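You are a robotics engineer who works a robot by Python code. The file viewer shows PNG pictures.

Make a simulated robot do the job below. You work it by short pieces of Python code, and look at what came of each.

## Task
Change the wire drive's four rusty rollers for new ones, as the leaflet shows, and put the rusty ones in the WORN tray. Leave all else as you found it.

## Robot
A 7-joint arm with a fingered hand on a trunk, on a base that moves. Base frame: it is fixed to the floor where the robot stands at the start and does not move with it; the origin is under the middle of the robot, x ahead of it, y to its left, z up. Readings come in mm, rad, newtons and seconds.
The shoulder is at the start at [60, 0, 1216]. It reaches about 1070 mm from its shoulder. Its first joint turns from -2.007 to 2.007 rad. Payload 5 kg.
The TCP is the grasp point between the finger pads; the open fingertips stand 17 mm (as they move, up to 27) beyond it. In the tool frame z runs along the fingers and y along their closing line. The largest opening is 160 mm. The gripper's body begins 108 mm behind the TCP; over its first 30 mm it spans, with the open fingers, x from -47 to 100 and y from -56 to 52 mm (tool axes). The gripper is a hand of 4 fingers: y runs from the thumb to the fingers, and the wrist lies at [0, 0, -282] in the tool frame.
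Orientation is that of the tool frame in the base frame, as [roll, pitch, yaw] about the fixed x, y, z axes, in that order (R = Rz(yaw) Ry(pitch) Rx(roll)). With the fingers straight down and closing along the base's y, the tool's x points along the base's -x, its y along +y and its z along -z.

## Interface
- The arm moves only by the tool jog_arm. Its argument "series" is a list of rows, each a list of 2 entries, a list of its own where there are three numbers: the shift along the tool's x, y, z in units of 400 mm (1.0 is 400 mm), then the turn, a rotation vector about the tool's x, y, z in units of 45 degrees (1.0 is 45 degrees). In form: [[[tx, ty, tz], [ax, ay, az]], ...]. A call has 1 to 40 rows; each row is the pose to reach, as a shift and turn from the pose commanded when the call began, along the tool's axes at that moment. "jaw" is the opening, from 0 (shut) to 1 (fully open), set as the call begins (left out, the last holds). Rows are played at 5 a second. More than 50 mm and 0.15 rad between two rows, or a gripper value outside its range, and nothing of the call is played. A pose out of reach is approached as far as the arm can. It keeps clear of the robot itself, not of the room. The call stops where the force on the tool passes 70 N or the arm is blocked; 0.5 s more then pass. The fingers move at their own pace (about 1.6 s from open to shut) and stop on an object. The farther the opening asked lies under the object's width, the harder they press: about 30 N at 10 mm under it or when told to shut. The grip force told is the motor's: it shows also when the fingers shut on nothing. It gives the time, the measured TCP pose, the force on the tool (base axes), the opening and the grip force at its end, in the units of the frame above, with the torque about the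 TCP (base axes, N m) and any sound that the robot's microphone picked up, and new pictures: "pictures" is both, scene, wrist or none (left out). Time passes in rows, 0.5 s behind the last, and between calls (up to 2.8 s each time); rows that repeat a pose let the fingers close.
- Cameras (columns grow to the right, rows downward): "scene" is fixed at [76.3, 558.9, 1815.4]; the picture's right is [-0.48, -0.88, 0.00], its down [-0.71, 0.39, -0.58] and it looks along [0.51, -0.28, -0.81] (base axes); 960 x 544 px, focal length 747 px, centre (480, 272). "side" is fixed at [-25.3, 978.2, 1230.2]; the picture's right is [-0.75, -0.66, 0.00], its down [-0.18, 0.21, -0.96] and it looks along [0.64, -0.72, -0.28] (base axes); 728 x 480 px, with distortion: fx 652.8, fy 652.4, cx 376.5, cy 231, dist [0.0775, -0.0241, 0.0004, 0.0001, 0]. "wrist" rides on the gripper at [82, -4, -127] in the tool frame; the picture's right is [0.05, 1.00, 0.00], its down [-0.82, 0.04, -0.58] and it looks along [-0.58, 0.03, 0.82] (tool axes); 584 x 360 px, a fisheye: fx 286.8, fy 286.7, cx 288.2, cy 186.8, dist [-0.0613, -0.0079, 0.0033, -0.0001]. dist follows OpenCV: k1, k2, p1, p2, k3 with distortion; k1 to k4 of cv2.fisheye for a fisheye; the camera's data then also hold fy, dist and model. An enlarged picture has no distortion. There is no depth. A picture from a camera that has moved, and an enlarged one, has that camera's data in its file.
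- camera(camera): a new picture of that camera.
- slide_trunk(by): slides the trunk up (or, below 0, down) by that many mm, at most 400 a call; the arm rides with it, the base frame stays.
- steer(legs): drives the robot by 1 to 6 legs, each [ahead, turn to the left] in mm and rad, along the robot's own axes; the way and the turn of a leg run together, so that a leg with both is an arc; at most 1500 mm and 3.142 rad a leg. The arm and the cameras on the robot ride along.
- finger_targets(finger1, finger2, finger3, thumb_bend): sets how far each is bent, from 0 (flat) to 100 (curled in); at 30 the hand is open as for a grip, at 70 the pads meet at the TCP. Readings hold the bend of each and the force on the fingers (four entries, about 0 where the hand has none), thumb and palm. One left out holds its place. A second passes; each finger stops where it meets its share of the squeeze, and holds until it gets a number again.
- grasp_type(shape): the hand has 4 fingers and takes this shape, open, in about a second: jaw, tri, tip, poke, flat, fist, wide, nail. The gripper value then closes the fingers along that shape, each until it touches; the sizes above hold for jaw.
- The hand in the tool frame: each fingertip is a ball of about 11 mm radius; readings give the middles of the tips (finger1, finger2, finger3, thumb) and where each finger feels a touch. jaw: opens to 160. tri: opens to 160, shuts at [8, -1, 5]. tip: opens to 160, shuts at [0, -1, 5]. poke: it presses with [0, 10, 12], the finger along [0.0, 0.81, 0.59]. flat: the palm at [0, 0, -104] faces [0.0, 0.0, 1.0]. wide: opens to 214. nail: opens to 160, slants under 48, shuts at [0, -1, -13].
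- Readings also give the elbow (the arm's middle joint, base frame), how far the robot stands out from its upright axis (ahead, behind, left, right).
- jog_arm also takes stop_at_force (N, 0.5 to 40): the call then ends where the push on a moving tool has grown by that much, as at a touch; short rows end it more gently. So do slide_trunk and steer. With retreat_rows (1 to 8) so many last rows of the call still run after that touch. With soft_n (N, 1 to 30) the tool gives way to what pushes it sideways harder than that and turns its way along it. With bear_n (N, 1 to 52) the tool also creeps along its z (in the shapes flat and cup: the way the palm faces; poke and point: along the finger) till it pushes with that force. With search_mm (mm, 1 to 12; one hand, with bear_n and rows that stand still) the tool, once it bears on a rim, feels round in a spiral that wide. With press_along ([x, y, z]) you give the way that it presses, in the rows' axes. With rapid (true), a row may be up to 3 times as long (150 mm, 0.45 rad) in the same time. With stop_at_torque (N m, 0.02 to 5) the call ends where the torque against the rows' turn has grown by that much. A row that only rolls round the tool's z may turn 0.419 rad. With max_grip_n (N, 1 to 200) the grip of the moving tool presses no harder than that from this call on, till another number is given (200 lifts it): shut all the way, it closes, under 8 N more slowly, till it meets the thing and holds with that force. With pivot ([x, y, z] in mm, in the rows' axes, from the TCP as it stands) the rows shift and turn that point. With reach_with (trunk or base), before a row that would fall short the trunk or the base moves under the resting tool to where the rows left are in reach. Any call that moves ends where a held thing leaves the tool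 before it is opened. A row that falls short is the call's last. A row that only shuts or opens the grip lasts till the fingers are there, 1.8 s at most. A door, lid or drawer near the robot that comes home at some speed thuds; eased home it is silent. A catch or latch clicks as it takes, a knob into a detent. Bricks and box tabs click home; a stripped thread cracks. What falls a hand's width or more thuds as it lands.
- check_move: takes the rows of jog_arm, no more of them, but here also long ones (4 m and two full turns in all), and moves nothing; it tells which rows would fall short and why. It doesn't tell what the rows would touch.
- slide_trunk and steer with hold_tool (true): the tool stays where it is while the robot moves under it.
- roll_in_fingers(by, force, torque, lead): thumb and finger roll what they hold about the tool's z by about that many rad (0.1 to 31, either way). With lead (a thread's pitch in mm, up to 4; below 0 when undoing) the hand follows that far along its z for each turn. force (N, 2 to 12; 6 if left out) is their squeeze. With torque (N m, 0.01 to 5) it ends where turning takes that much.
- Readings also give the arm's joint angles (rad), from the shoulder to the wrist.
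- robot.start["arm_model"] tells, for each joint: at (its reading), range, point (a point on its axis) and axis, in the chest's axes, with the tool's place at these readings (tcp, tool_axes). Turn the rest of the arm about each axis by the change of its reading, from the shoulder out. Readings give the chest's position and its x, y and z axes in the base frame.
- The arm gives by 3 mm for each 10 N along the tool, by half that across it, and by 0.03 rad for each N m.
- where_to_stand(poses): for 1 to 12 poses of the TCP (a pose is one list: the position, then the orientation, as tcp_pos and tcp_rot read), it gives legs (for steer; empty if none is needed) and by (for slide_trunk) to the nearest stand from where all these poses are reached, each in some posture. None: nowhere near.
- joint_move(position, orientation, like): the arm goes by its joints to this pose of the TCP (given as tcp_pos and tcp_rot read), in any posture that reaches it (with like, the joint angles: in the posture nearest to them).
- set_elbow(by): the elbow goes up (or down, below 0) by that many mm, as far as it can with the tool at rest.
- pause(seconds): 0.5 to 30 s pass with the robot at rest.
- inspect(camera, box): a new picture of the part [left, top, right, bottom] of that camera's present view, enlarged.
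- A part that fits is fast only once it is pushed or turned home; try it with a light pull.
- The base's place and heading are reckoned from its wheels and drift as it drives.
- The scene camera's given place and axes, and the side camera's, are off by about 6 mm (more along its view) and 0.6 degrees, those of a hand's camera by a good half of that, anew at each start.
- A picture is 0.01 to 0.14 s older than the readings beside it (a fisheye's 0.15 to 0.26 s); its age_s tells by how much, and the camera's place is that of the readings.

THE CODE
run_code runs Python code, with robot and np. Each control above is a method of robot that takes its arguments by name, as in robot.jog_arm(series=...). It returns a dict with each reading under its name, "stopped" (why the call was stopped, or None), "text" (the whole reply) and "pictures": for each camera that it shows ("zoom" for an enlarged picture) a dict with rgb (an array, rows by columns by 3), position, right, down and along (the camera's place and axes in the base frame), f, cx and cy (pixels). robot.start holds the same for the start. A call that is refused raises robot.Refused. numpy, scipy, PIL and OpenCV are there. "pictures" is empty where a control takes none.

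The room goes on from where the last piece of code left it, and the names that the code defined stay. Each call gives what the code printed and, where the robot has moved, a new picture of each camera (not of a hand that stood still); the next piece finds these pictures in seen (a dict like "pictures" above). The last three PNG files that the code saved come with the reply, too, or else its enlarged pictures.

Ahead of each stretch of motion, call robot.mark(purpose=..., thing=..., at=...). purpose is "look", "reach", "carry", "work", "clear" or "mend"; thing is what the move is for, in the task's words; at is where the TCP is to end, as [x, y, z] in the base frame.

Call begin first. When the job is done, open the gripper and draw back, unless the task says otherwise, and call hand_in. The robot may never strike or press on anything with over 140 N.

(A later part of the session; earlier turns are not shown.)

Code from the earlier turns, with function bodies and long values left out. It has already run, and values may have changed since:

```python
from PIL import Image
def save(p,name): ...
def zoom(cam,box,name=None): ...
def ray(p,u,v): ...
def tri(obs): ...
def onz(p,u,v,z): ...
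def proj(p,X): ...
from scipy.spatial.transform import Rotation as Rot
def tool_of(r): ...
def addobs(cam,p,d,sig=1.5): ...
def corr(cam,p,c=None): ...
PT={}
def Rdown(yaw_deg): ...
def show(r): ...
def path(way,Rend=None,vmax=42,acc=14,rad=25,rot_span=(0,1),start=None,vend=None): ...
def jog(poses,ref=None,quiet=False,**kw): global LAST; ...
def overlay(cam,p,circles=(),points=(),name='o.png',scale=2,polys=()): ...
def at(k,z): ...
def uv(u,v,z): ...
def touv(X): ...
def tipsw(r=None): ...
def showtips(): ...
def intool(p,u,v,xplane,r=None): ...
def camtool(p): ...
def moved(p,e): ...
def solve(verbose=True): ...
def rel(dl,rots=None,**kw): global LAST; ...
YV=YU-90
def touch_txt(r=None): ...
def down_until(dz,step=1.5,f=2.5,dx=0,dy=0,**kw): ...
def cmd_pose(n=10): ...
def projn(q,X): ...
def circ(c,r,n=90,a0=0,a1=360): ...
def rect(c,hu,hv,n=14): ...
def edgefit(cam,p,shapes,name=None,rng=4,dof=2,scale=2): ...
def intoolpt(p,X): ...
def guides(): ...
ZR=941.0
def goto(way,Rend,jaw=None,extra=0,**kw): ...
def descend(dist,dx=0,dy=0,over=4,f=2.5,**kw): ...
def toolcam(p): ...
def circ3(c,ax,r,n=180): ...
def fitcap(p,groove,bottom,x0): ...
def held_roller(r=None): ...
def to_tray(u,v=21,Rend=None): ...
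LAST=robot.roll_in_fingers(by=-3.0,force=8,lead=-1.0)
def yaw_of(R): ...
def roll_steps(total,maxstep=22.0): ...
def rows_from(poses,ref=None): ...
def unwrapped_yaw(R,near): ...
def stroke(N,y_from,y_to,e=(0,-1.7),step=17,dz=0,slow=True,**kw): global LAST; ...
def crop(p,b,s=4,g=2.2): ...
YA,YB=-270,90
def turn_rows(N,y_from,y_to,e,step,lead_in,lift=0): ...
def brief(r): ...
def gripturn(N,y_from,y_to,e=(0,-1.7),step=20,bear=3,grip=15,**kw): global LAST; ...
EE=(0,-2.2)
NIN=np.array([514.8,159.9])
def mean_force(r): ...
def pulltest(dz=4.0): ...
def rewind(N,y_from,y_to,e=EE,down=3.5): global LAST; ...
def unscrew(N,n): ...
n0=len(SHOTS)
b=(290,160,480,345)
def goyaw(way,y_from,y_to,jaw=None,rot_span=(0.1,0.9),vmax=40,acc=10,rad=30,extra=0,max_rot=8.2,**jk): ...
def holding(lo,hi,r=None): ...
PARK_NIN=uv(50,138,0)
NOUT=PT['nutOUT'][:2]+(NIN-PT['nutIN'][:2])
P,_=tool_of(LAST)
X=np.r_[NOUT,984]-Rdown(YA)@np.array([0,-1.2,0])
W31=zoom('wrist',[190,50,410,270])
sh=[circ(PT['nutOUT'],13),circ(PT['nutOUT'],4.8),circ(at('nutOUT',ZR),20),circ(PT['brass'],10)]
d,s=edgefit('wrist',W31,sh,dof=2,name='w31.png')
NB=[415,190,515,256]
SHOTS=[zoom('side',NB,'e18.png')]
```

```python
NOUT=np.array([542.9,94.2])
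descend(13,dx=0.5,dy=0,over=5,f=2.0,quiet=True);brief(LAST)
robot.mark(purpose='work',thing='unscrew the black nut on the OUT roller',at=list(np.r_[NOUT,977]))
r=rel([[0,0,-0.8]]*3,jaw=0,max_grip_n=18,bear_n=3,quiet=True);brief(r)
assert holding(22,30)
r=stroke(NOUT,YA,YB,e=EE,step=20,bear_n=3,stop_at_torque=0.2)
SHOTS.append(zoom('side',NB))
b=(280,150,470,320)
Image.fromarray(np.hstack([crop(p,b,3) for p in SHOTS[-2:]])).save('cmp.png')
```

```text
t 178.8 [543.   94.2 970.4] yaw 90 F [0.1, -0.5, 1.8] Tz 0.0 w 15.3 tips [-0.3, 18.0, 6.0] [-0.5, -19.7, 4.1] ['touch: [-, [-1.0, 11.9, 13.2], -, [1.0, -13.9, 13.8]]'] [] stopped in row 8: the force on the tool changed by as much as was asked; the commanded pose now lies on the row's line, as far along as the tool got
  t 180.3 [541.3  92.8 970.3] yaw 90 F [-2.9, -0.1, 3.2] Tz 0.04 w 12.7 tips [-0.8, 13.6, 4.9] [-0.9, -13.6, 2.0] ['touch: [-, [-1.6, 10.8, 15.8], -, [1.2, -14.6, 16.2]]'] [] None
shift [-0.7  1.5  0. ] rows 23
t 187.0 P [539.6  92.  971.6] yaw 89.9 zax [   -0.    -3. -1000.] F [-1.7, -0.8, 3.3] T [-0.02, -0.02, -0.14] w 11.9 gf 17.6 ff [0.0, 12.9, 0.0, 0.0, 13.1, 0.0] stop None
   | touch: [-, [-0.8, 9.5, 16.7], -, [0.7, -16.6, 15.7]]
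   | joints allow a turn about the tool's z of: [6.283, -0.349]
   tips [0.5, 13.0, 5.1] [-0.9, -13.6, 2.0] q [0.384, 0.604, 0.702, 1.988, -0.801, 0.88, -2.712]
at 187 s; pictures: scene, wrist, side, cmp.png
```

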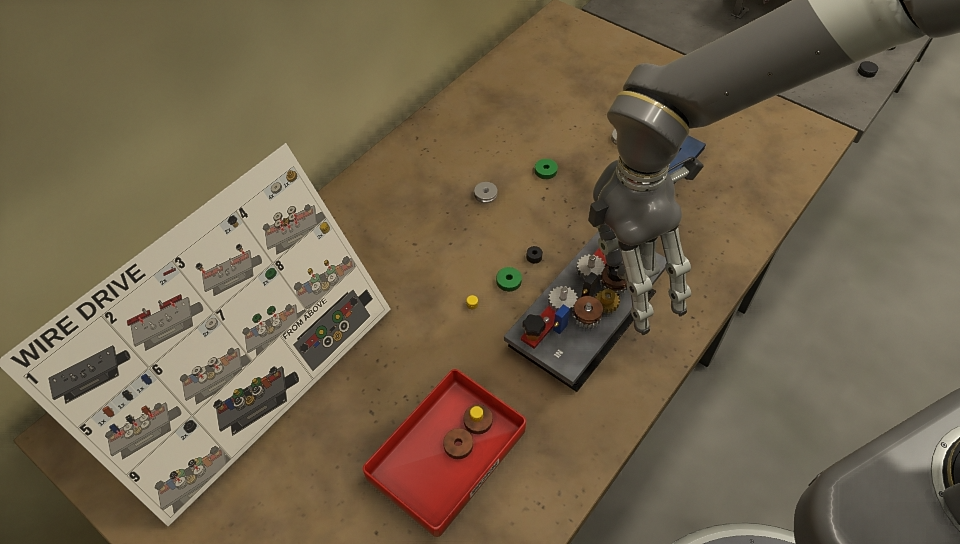

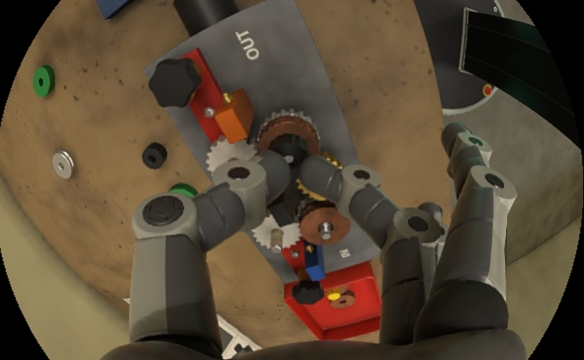

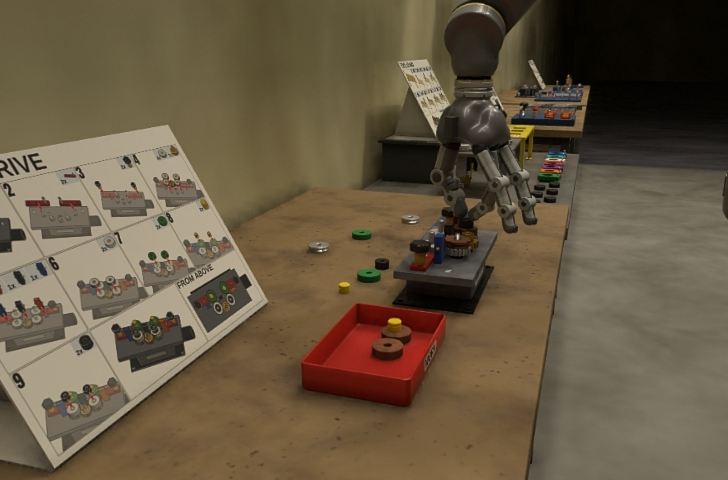

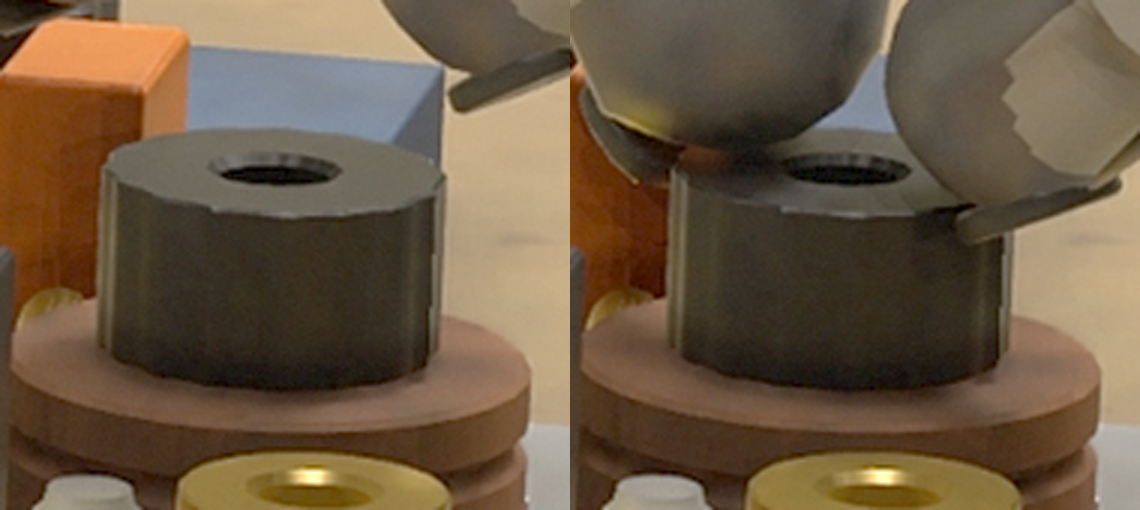

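```python
r=rel([[0,0,0]]*4,jaw=0,max_grip_n=32,bear_n=10);showtips()
assert holding(20,30)
rows=[[[0,0,0],[0,0,-a/45]] for a in (1,2,4,6,9,12,15,18)]
LAST=robot.jog_arm(series=rows,pivot=[0,-2.2,0],bear_n=10,stop_at_torque=0.8);show(LAST)
SHOTS.append(zoom('side',NB))
Image.fromarray(np.hstack([crop(p,b,3) for p in SHOTS[-2:]])).save('cmp.png')
```

```text
t 187.9 P [539.5  92.  971.5] yaw 90.0 zax [    1.    -1. -1000.] F [-1.2, 0.6, 10.1] T [0.01, -0.02, -0.08] w 11.8 gf 29.8 ff [0.0, 24.4, 0.1, 0.0, 25.2, 0.1] stop None
   | mean force: [-1.74, -0.32, 8.65]
   | touch: [-, [-1.5, 10.1, 15.9], -, [0.7, -16.3, 17.0]]
   | joints allow a turn about the tool's z of: [6.283, -0.349]
   tips [0.5, 13.0, 5.1] [-0.9, -13.6, 2.0] q [0.384, 0.604, 0.702, 1.991, -0.801, 0.873, -2.707]
   f1 [  27.6 -123.4  968.3]
   f2 [ 32.3 -36.5 966.4]
   f3 [ -27.1 -100.1  967.3]
   th [ 41.4 -11.4 969.5]
t 189.8 P [539.5  93.5 970.5] yaw 107.6 zax [    6.     1. -1000.] F [-0.2, -1.1, 10.4] T [-0.01, -0.07, -0.16] w 11.7 gf 30.1 ff [0.1, 25.3, 0.0, 0.0, 27.9, 0.1] stop None
   | touch: [-, [0.0, 10.7, 16.3], -, [0.4, -15.4, 15.7]]
   | joints allow a turn about the tool's z of: [6.283, -0.175]
   tips [0.8, 12.0, 3.9] [-0.9, -13.6, 2.0] q [0.431, 0.625, 0.759, 1.993, -0.857, 0.888, -2.981]
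at 190 s; pictures: scene, wrist, side, cmp.png
```

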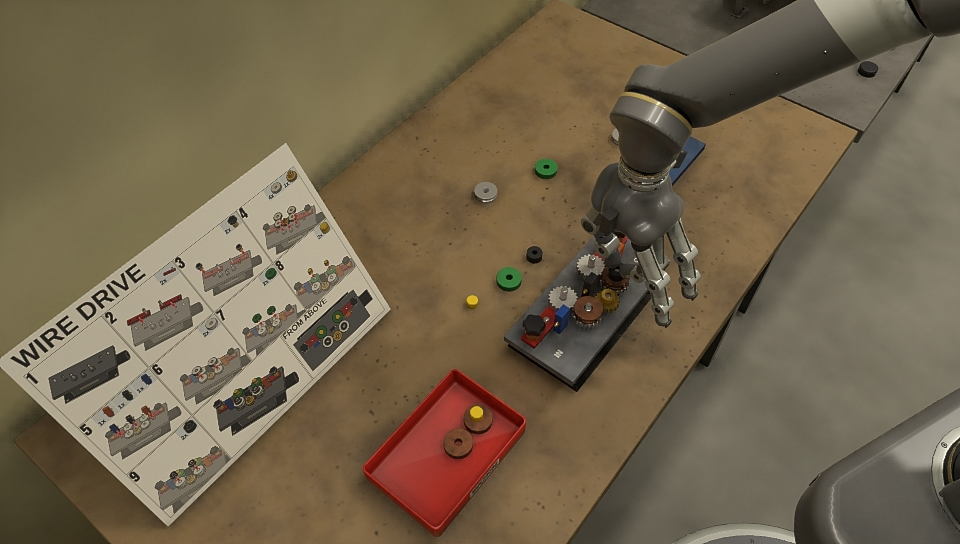

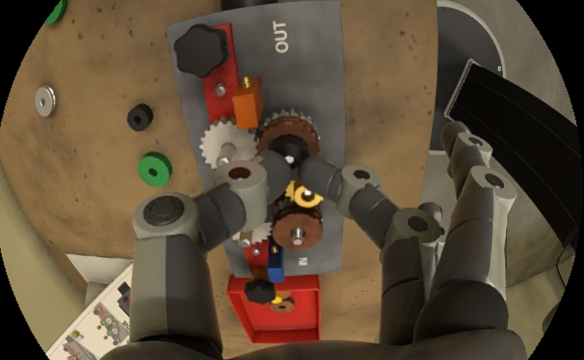

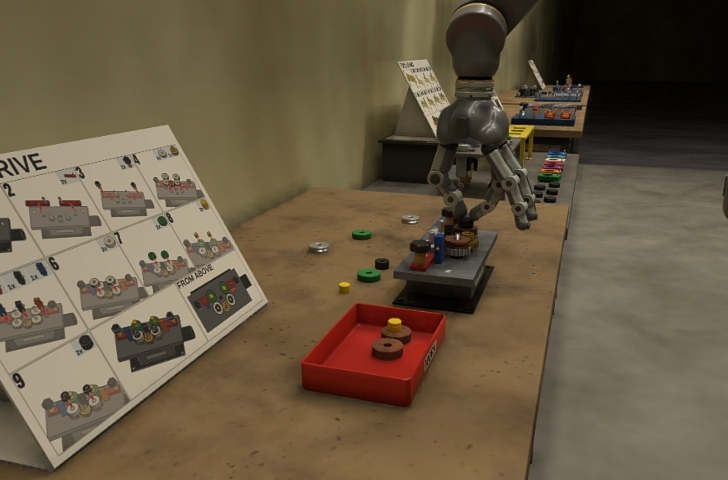

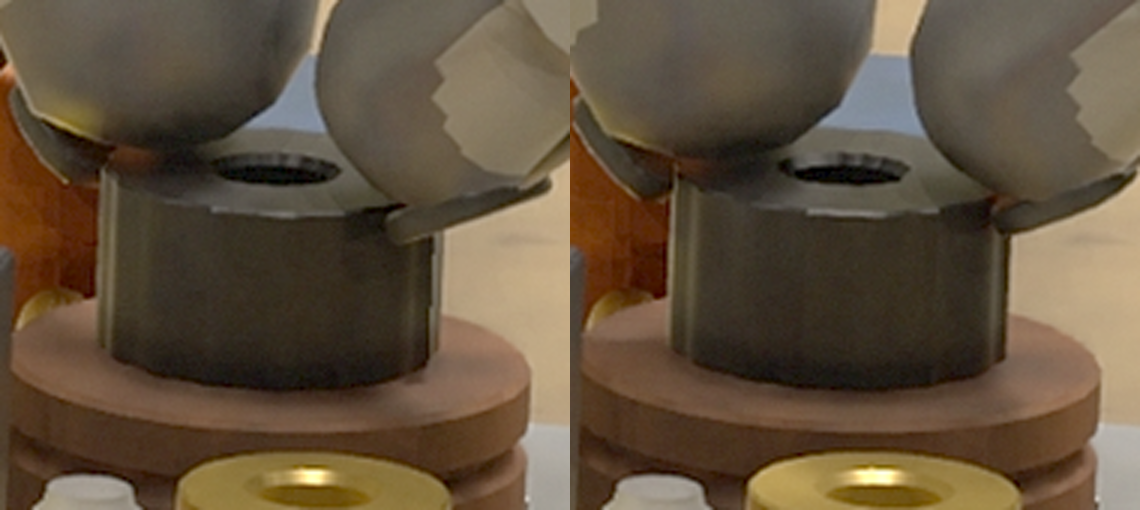

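```python
def rewind2(N,y_from,y_to,lift=4.0,down=2.0,e=EE,w=17):
    global LAST
    rows,pv=turn_rows(N,y_from,y_to,e,23,0,0)
    for r in rows: r[0][2]=-lift/400
    rows=[[[0.,0.,-lift*k/3/400],[0.,0.,0.]] for k in(1,2,3)]+rows
    rows[-1][0][2]=(down-lift)/400
    LAST=robot.jog_arm(series=rows,pivot=pv,jaw=w/160);brief(LAST);return LAST
NOUT=np.array([542.3,93.6])
rewind2(NOUT,108,YA,lift=5.5,down=2.5)
r=gripturn(NOUT,YA,YB,e=EE,grip=30,bear=5,stop_at_torque=0.6)
SHOTS.append(zoom('side',NB))
Image.fromarray(np.hstack([crop(p,b,3) for p in SHOTS[-2:]])).save('cmp.png')
```

```text
t 194.9 [541.1  93.8 971.4] yaw 90 F [1.2, 0.1, 1.8] Tz 0.03 w 18.8 tips [-0.2, 19.7, 6.2] [-0.1, -21.1, 5.2] ['touch: [-, -, -, [-0.4, -15.8, 14.0]]'] [] None
  t 201.8 [541.5  94.  973.9] yaw 90 F [3.2, 0.1, 5.2] Tz -0.07 w 4.2 tips [0.3, 13.4, 6.4] [0.1, -12.9, 4.4] ['touch: [-, [0.5, 10.8, 17.4], -, [-0.9, -15.2, 17.6]]'] [] None
at 202 s; pictures: scene, wrist, side, cmp.png
```

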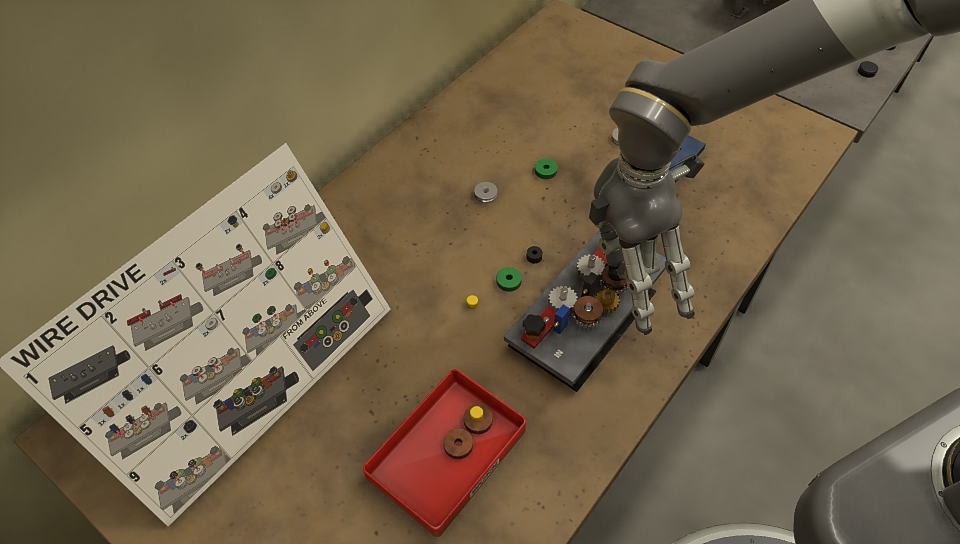

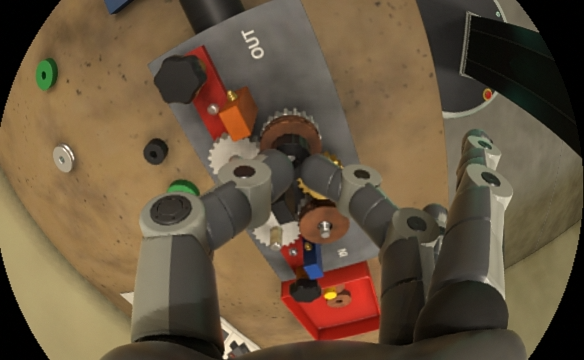

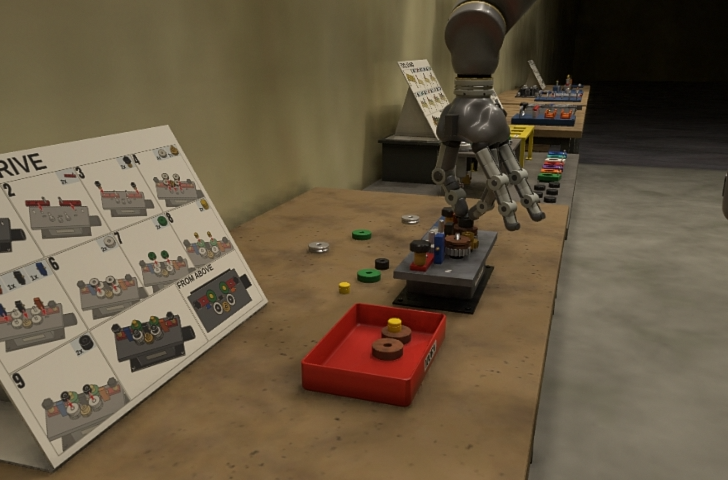

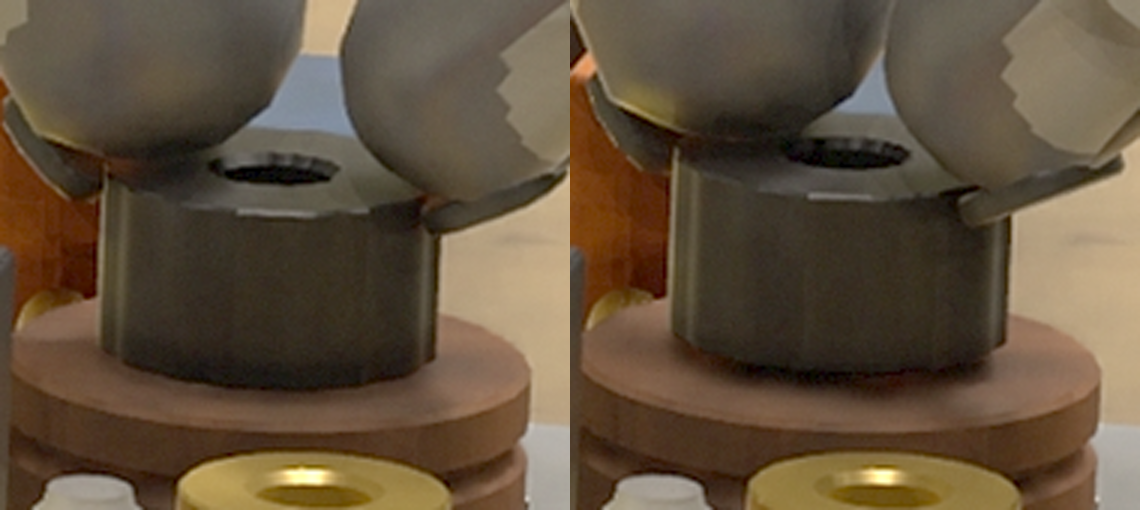

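```python
for i in range(3):
    rewind2(NOUT,YB,-280,lift=4.0,down=2.5)
    r=gripturn(NOUT,-280,YB,e=EE,grip=15,bear=3,stop_at_torque=0.6)
    SHOTS.append(zoom('side',NB))
    if r['stopped'] or not holding(22,30): break
else:
    f=pulltest(4.0);SHOTS.append(zoom('side',NB))
b=(280,120,470,320)
Image.fromarray(np.hstack([crop(p,b,2) for p in SHOTS[-4:]])).save('cmp.png')
```

```text
t 206.7 [540.   93.8 972.6] yaw 80 F [0.4, -0.3, 0.1] Tz 0.0 w 17.0 tips [0.1, 19.7, 5.7] [-0.5, -21.9, 3.9] [] [] None
  t 213.8 [539.6  92.6 976.3] yaw 91 F [-0.4, 0.4, 3.2] Tz -0.04 w 0.1 tips [-0.5, 10.8, 7.4] [-0.1, -13.7, 4.6] ['touch: [-, [0.5, 8.9, 20.1], -, [-2.9, -16.0, 18.8]]'] [] None
  t 218.6 [540.8  93.4 976.5] yaw 80 F [0.3, -0.5, 1.0] Tz -0.01 w 16.2 tips [-0.3, 19.2, 6.2] [-0.6, -21.2, 4.4] [] [] None
  t 225.6 [540.2  93.4 977.9] yaw 90 F [2.2, -0.3, 5.5] Tz -0.03 w 0.0 tips [-0.4, 12.9, 6.0] [-0.3, -12.1, 5.2] ['touch: [-, [-2.4, 9.9, 19.1], -, [0.8, -14.7, 19.0]]'] [] None
  t 230.4 [540.   94.4 977.2] yaw 80 F [-0.6, -0.4, 0.2] Tz 0.01 w 16.2 tips [-0.1, 18.5, 6.8] [0.2, -20.7, 4.3] [] [] None
  t 238.3 [540.6  94.6 978.6] yaw 90 F [0.8, 0.3, 2.6] Tz -0.02 w 2.4 tips [0.1, 12.2, 7.0] [0.3, -14.3, 3.8] ['touch: [-, [0.3, 9.7, 18.5], -, [-1.4, -16.1, 19.3]]'] [] None
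  t 239.0 [539.1  93.3 980.9] yaw 90 F [0.4, -0.4, 0.5] Tz -0.02 w 2.4 tips [0.1, 12.2, 7.0] [0.3, -14.3, 3.8] ['touch: [-, [-0.6, 10.1, 18.3], -, [-1.3, -15.6, 18.9]]'] [] None
  pull [ 0.4 -0.4  0.5]
at 239 s; pictures: scene, wrist, side, cmp.png
```

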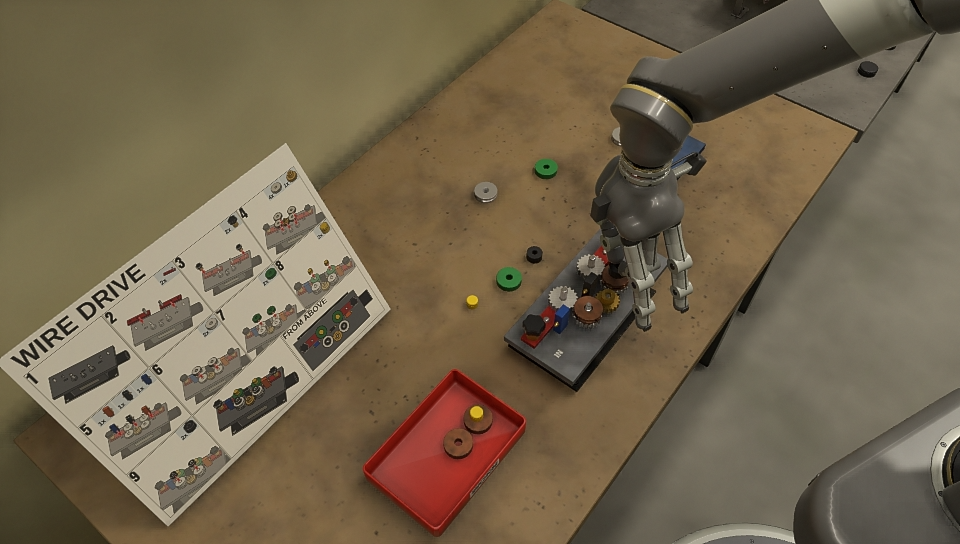

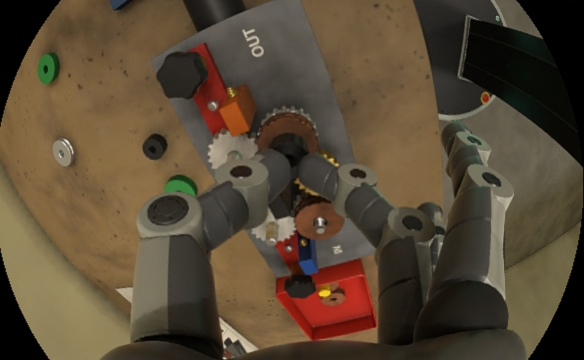

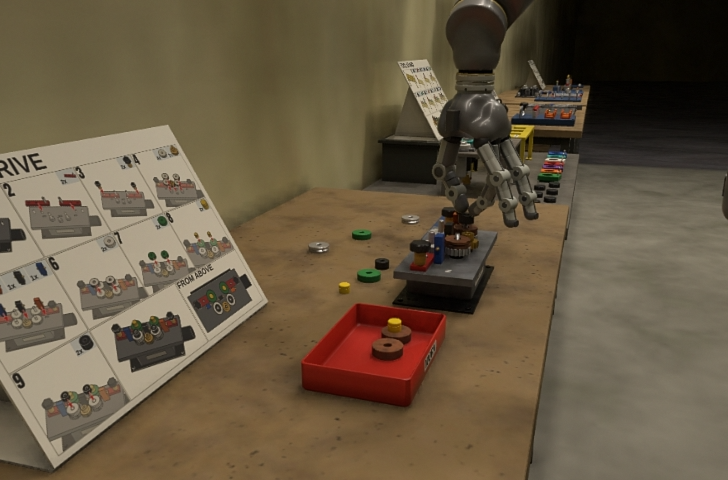

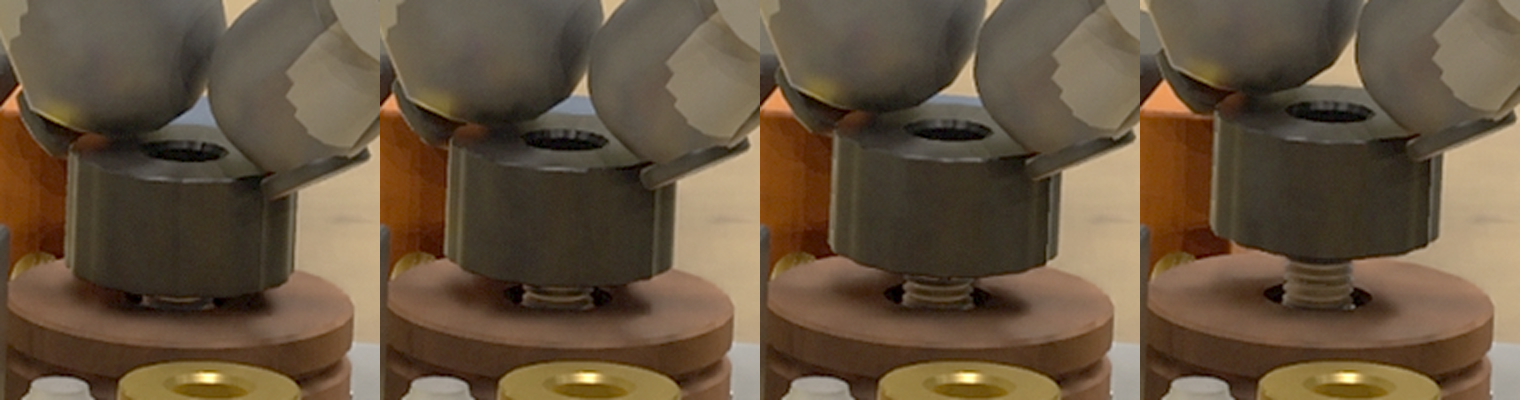

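```python
PARK_NOUT=uv(110,138,0)
robot.mark(purpose='carry',thing='black nut (OUT), to wait on the table',at=list(PARK_NOUT+[0,0,881]))
P=cmd_pose()[0]
goyaw([[P[0],P[1],1012],PARK_NOUT+[0,0,1005],PARK_NOUT+[0,0,887]],90,YV,rot_span=(0.04,0.75),rad=20,acc=7)
assert holding(22,30)
down_until(11,f=2.0,quiet=True);brief(LAST)
robot.mark(purpose='clear',thing='black nut (OUT)',at=list(PARK_NOUT+[0,0,920]))
rel([[0,0,-1.5],[0,0,-2.5],[0,0,-3.5],[0,0,-5]],jaw=17/160,quiet=True);brief(LAST)
W32=zoom('wrist',[205,85,385,265],'w32.png')
Z11=zoom('scene',[520,230,680,330],'z11.png')
```

```text
rows 27
t 244.8 P [717.4  88.6 885.4] yaw -66.7 zax [    5.     3. -1000.] F [-0.5, -0.2, 0.0] T [-0.01, 0.0, -0.01] w 2.4 gf 15.2 ff [0.0, 12.8, 0.0, 0.0, 12.6, 0.1] stop None
   | touch: [-, [0.3, 9.7, 19.2], -, [-1.1, -16.1, 19.4]]
   | joints allow a turn about the tool's z of: [4.538, -2.793]
   tips [0.1, 12.2, 7.0] [0.3, -14.3, 3.8] q [-0.068, 0.979, 0.105, 1.325, -0.375, 0.979, -0.464]
  t 246.5 [718.2  88.9 880.9] yaw -67 F [-0.3, -0.4, 1.3] Tz 0.0 w 2.4 tips [0.1, 12.2, 7.0] [0.3, -14.3, 3.8] ['touch: [-, [-0.1, 9.0, 19.3], -, [-1.5, -16.6, 18.7]]'] [] stopped in row 6: the force on the tool changed by as much as was asked; the commanded pose now lies on the row's line, as far along as the tool got
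  t 247.8 [719.4  89.2 885.3] yaw -67 F [0.8, 0.7, -0.4] Tz 0.01 w 16.8 tips [0.2, 18.9, 5.7] [0.6, -21.3, 3.9] [] [] None
at 248 s; pictures: scene, wrist, side, w32.png, z11.png
```

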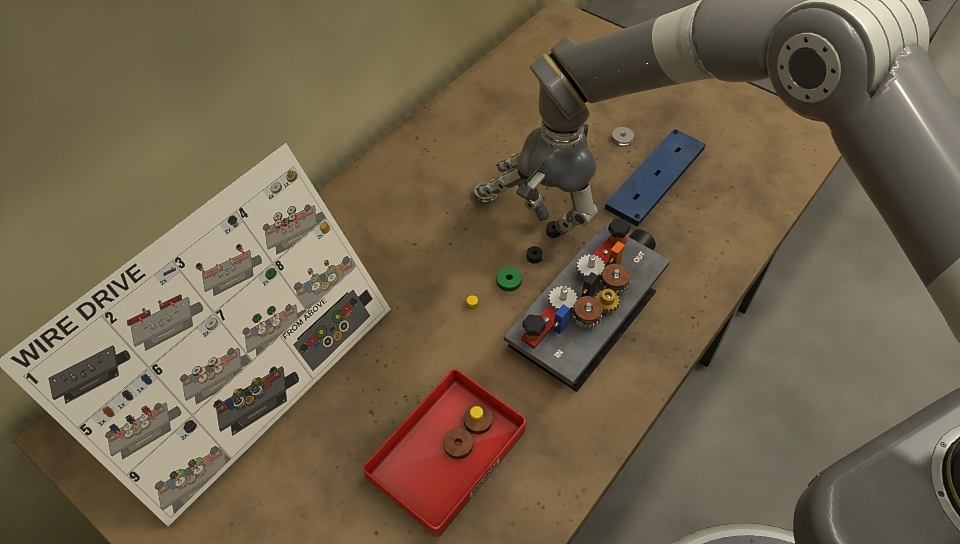

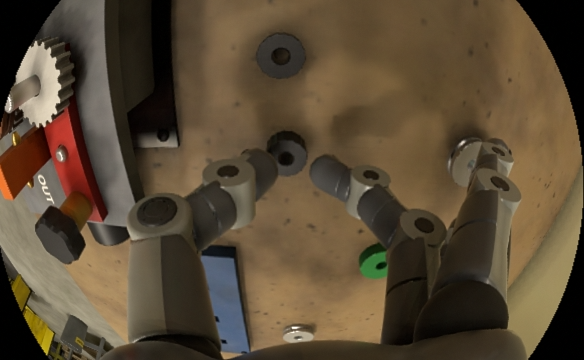

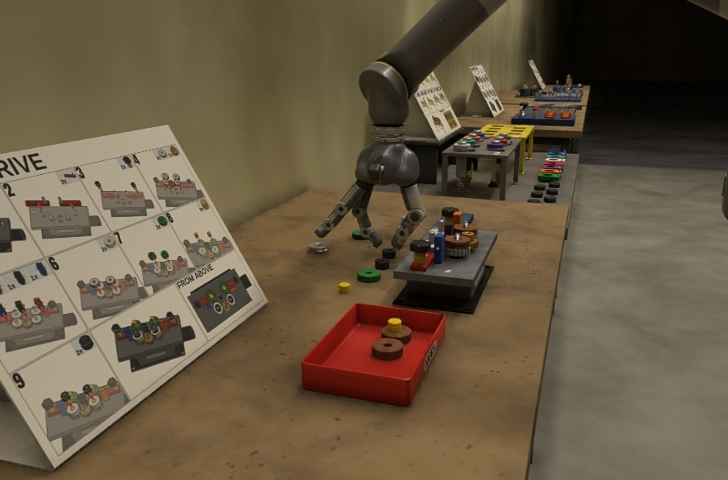

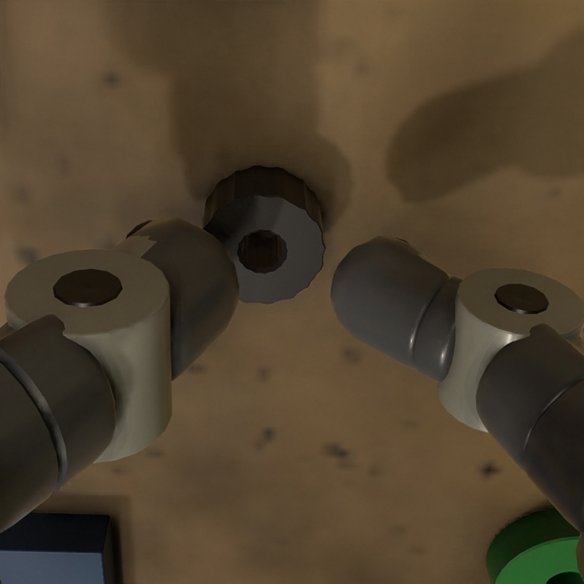

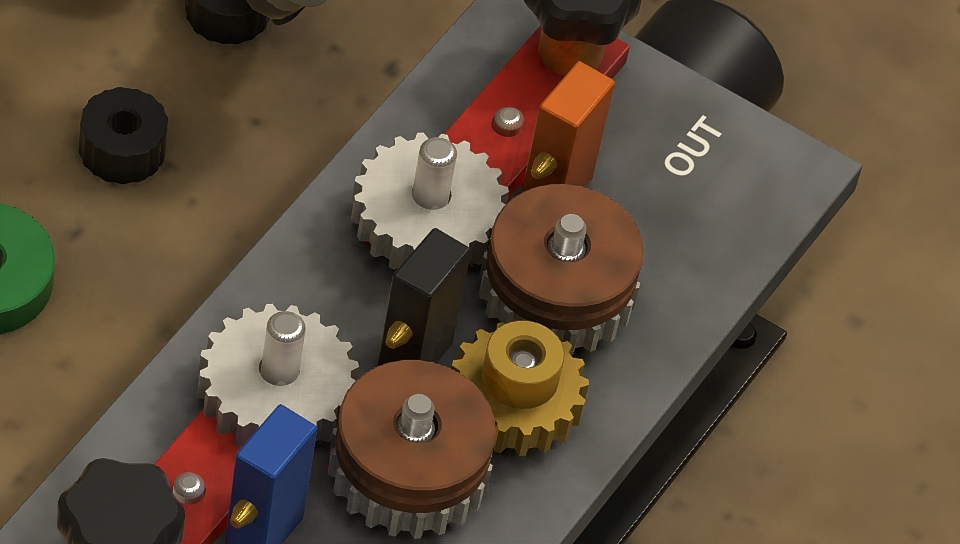

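```python
def over(Xc,yaw,y_from,z=979,e=(0,-1.3),zsafe=1003,jaw=None,**kw):
    P=cmd_pose()[0];X=np.r_[Xc[:2],z]-Rdown(yaw)@np.array([e[0],e[1],0])
    way=[[P[0],P[1],zsafe]] if zsafe-P[2]>3 else []
    way+=[[X[0],X[1],zsafe]] if zsafe-z>3 else []
    kw.setdefault('rot_span',(0.3,0.9))
    r=goyaw(way+[X],y_from,yaw,jaw=jaw,quiet=True,**kw);brief(r);return r
def locate(shapes,X,name=None,box=[190,50,410,270],**kw):
    p=zoom('wrist',box);d,s=edgefit('wrist',p,shapes,name=name,**kw);e=intoolpt(p,X+d)
    print('  d',d,'score %.2f'%s,'in tool',e,'world',X+d);return e,s,p
robot.mark(purpose='reach',thing='rusty roller (OUT, front)',at=list(np.r_[NOUT,957]))
over(np.array([542.8,93.9]),YV+20,YV,jaw=28/160)
e,s,p=locate([circ(at('nutOUT',ZR),20),circ(at('nutOUT',ZR),5.3)],at('nutOUT',ZR),'w33.png')
```

```text
rows 12
  t 250.7 [545.   94.1 977.8] yaw -47 F [0.5, 0.7, 0.4] Tz -0.01 w 26.9 tips [-0.2, 24.8, 4.7] [-0.4, -25.8, 5.1] [] [] None
  d [ 1.  -0.2  0. ] score 0.80 in tool [ 1.3 -0.4 35.8] world [543.5  93.7 941. ]
at 251 s; pictures: scene, wrist, side, w33.png
```

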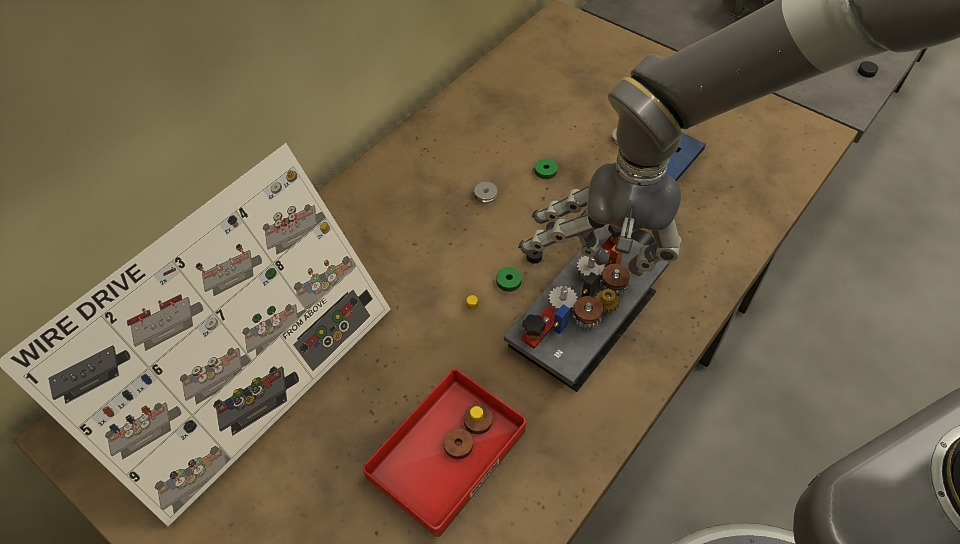

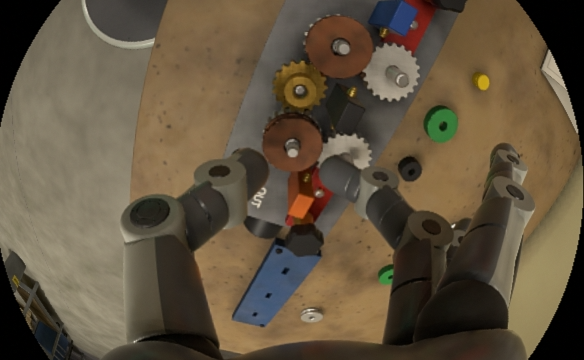

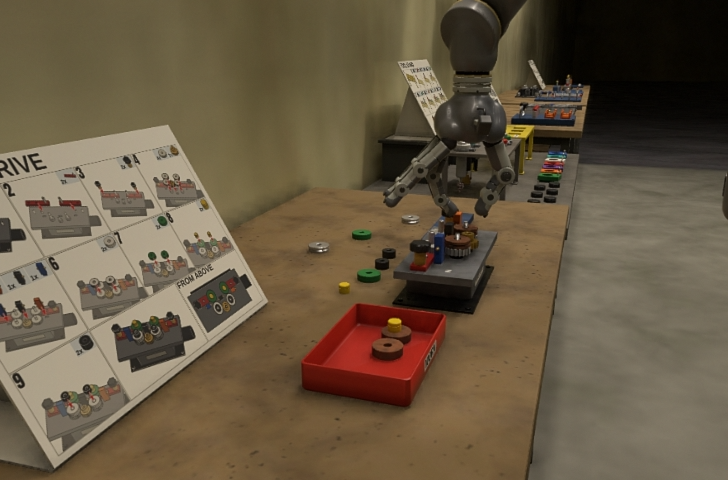

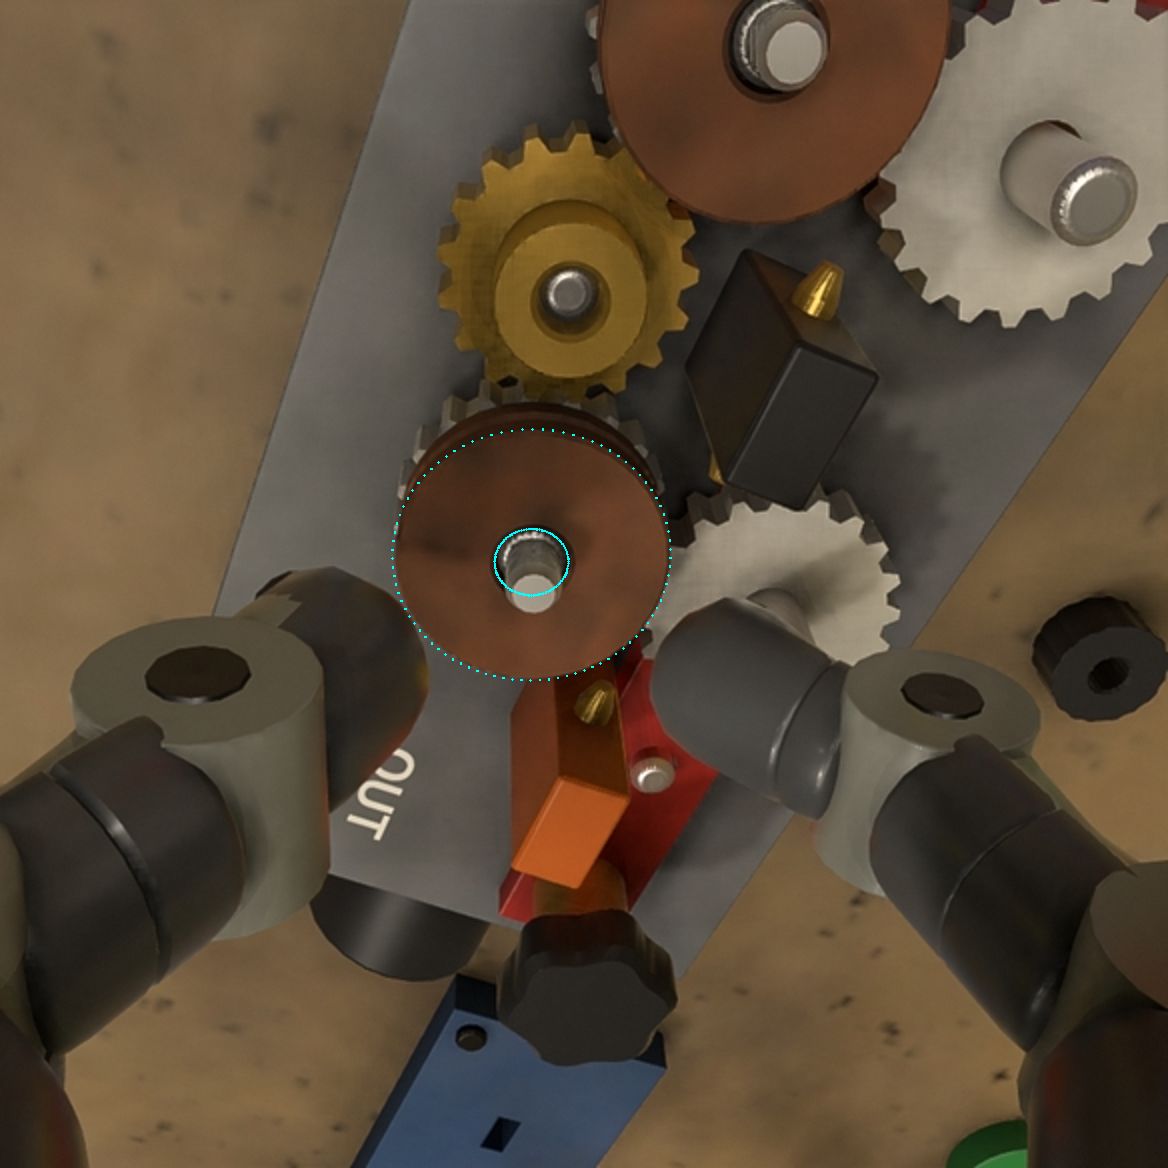

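```python
def correction(p,e,e_des,w=0.5):
    P,R=camtool(p);Xw=P+R@e;c=cmd_pose();ec=c[1].T@(Xw-c[0])
    d=(1-w)*e[:2]+w*ec[:2]-np.array(e_des);print('  meas',e,'cmd',ec,'corr',d);return d,ec[2]
def take_roller(p,e,e_des=(0,-1.0),grip=20):
    d,dz=correction(p,e,e_des)
    descend(dz-16,dx=d[0],dy=d[1],over=5,f=2.2,quiet=True);brief(LAST)
    r=rel([[0,0,0]]*5,jaw=0,max_grip_n=grip,bear_n=3,quiet=True);brief(r);print('  ff',r['finger forces'])
    return held_roller()
def lift_off():
    r=rel([[0,0,-z] for z in (1,2.5,5,8,12,16,20,24,28)],stop_at_force=12,quiet=True);brief(r);return held_roller() and not r['stopped']
def to_tray(u,y_from,v=21):
    P=cmd_pose()[0]
    goyaw([[P[0],P[1],1012],uv(u,v,1008),uv(u,v,888)],y_from,YV,rad=28,rot_span=(0.08,0.75),vmax=38,acc=9,quiet=True);brief(LAST)
    assert held_roller()
    down_until(12,step=1.5,f=2.0,quiet=True);brief(LAST)
    robot.mark(purpose='clear',thing='rusty roller in the WORN tray',at=list(uv(u,v,930)))
    rel([[0,0,-0.5],[0,0,-1.5],[0,0,-3]],jaw=28/160,quiet=True);brief(LAST)
ok=take_roller(p,e)
W34=zoom('wrist',[205,85,385,265],'w34.png')
if ok:
    robot.mark(purpose='carry',thing='rusty roller (OUT, front) to the WORN tray',at=list(uv(-320,21,883)))
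    if lift_off(): to_tray(-320,YV+20)
```

```text
meas [ 1.3 -0.4 35.8] cmd [-0.5 -1.  37.2] corr [0.4 0.3]
  t 253.1 [544.   94.  956.2] yaw -47 F [-0.8, -0.6, 0.9] Tz -0.02 w 29.9 tips [-0.2, 24.8, 4.7] [-0.3, -26.6, 4.1] ['touch: [-, [-0.6, 19.6, 13.9], -, -]'] [] stopped in row 10: the force on the tool changed by as much as was asked; the commanded pose now lies on the row's line, as far along as the tool got
  t 255.0 [544.6  96.6 955.9] yaw -47 F [1.4, 2.8, 2.4] Tz 0.0 w 23.2 tips [-0.2, 17.8, 4.9] [0.3, -20.8, 1.7] ['touch: [-, [1.3, 17.3, 16.1], -, [-3.0, -22.4, 16.2]]'] [] None
  ff [0.1, 9.1, 0.1, 0.0, 7.2, 0.1]
  t 257.1 [544.   95.2 983.7] yaw -47 F [0.4, -0.3, -1.1] Tz 0.0 w 23.0 tips [0.2, 17.6, 4.8] [-0.1, -21.5, 2.9] ['touch: [-, [3.0, 16.1, 16.8], -, [-5.9, -22.7, 16.8]]'] [] None
rows 18
  t 261.2 [440.5 437.5 887.6] yaw -67 F [-0.5, -0.8, -2.0] Tz 0.0 w 22.6 tips [0.2, 17.6, 4.8] [-0.1, -21.5, 2.9] ['touch: [-, [1.7, 14.8, 16.1], -, [-6.2, -22.1, 17.0]]'] [] None
  t 263.0 [439.3 438.8 880.7] yaw -67 F [0.7, -0.6, 0.6] Tz -0.03 w 22.6 tips [0.2, 17.6, 4.8] [0.1, -21.0, 1.7] ['touch: [-, [1.5, 14.5, 15.2], -, [-5.5, -23.1, 16.7]]'] [] stopped in row 7: the force on the tool changed by as much as was asked; the commanded pose now lies on the row's line, as far along as the tool got
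  t 264.5 [440.1 437.1 883.6] yaw -67 F [-0.1, 0.9, 0.6] Tz -0.02 w 28.1 tips [-0.5, 24.6, 5.9] [-0.7, -26.6, 4.0] [] [] None
at 264 s; pictures: scene, wrist, side, w34.png
```

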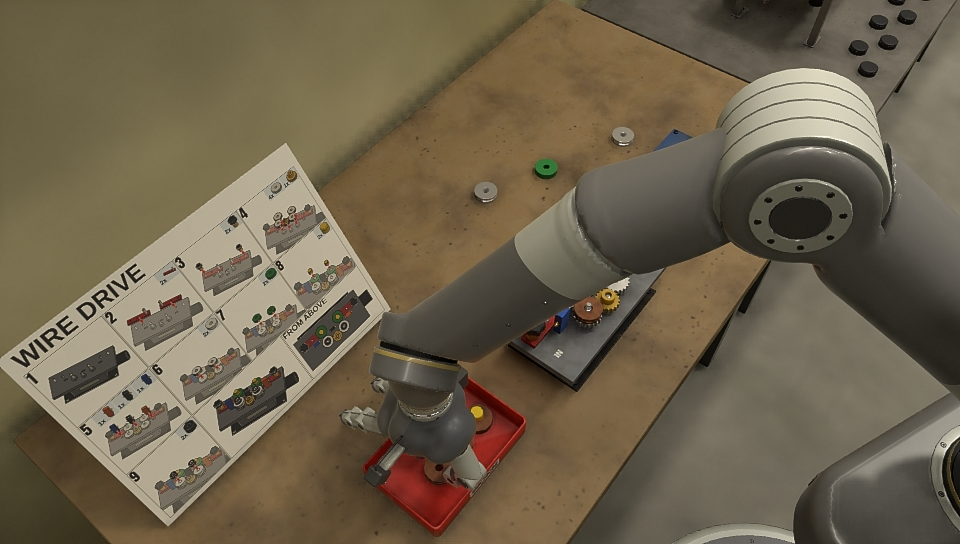

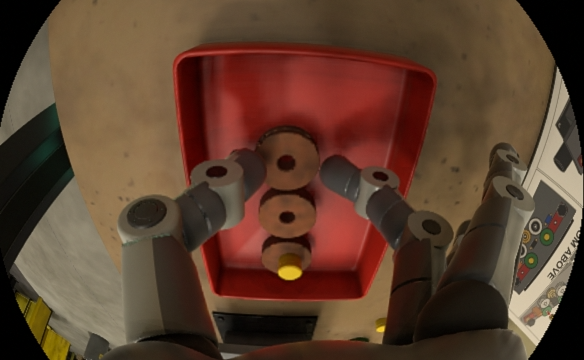

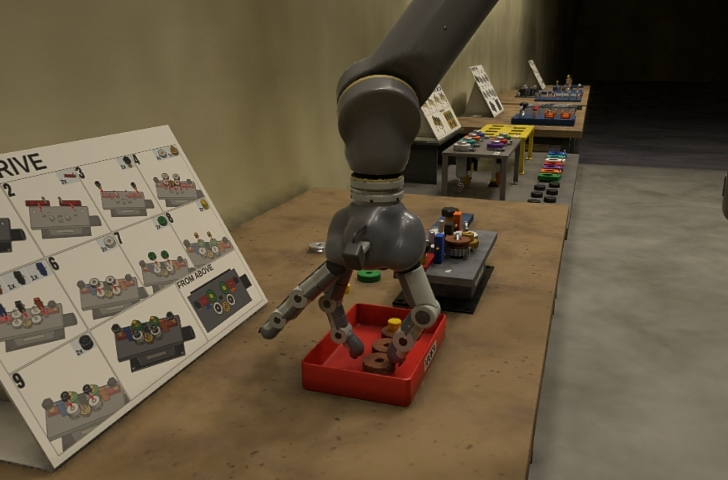

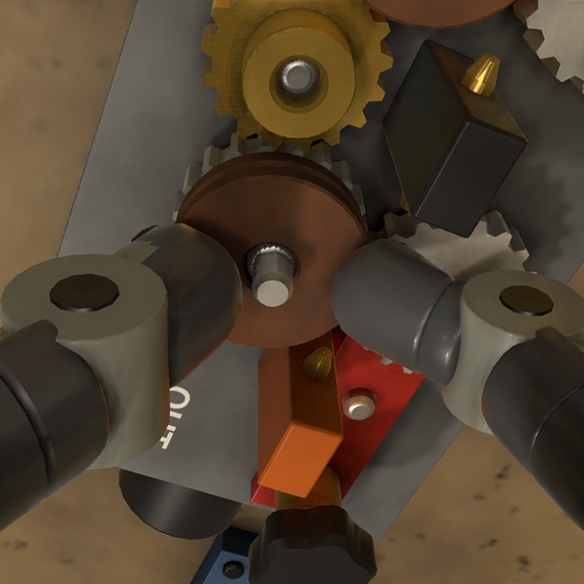

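```python
e,s,p=locate([circ(uv(-320,18,864.5),20),circ(uv(-320,18,864.5),5.3)],uv(-320,18,864.5),box=[170,30,450,310],rng=6)
R3=touv(camtool(p)[0]+camtool(p)[1]@e);print(R3)
overlay('wrist',p,[(uv(R3[0],R3[1],864.5),20),(uv(-362,29,853),20)],name='w35.png',scale=1)
robot.mark(purpose='reach',thing='rusty roller (IN, front)',at=list(np.r_[NIN,957]))
over(np.array([514.8,160.0]),YV-20,YV,e=(0,-0.5))
e,s,p=locate([circ(at('nutIN',ZR),20),circ(at('nutIN',ZR),5.3)],at('nutIN',ZR),'w36.png')
```

```text
d [ 0.  -2.5  0. ] score 0.88 in tool [-1.  -4.  18.5] world [438.  434.3 864.5]
[-317.7   17.   864.5]
rows 15
  t 267.9 [516.9 160.  978.5] yaw -87 F [0.1, -0.5, -0.1] Tz -0.01 w 28.3 tips [-0.5, 24.6, 5.9] [-0.7, -26.6, 4.0] [] [] None
  d [-0.4  0.6  0. ] score 0.81 in tool [ 0.7 -1.6 36.9] world [513.7 160.8 941. ]
at 268 s; pictures: scene, wrist, side, w35.png, w36.png
```

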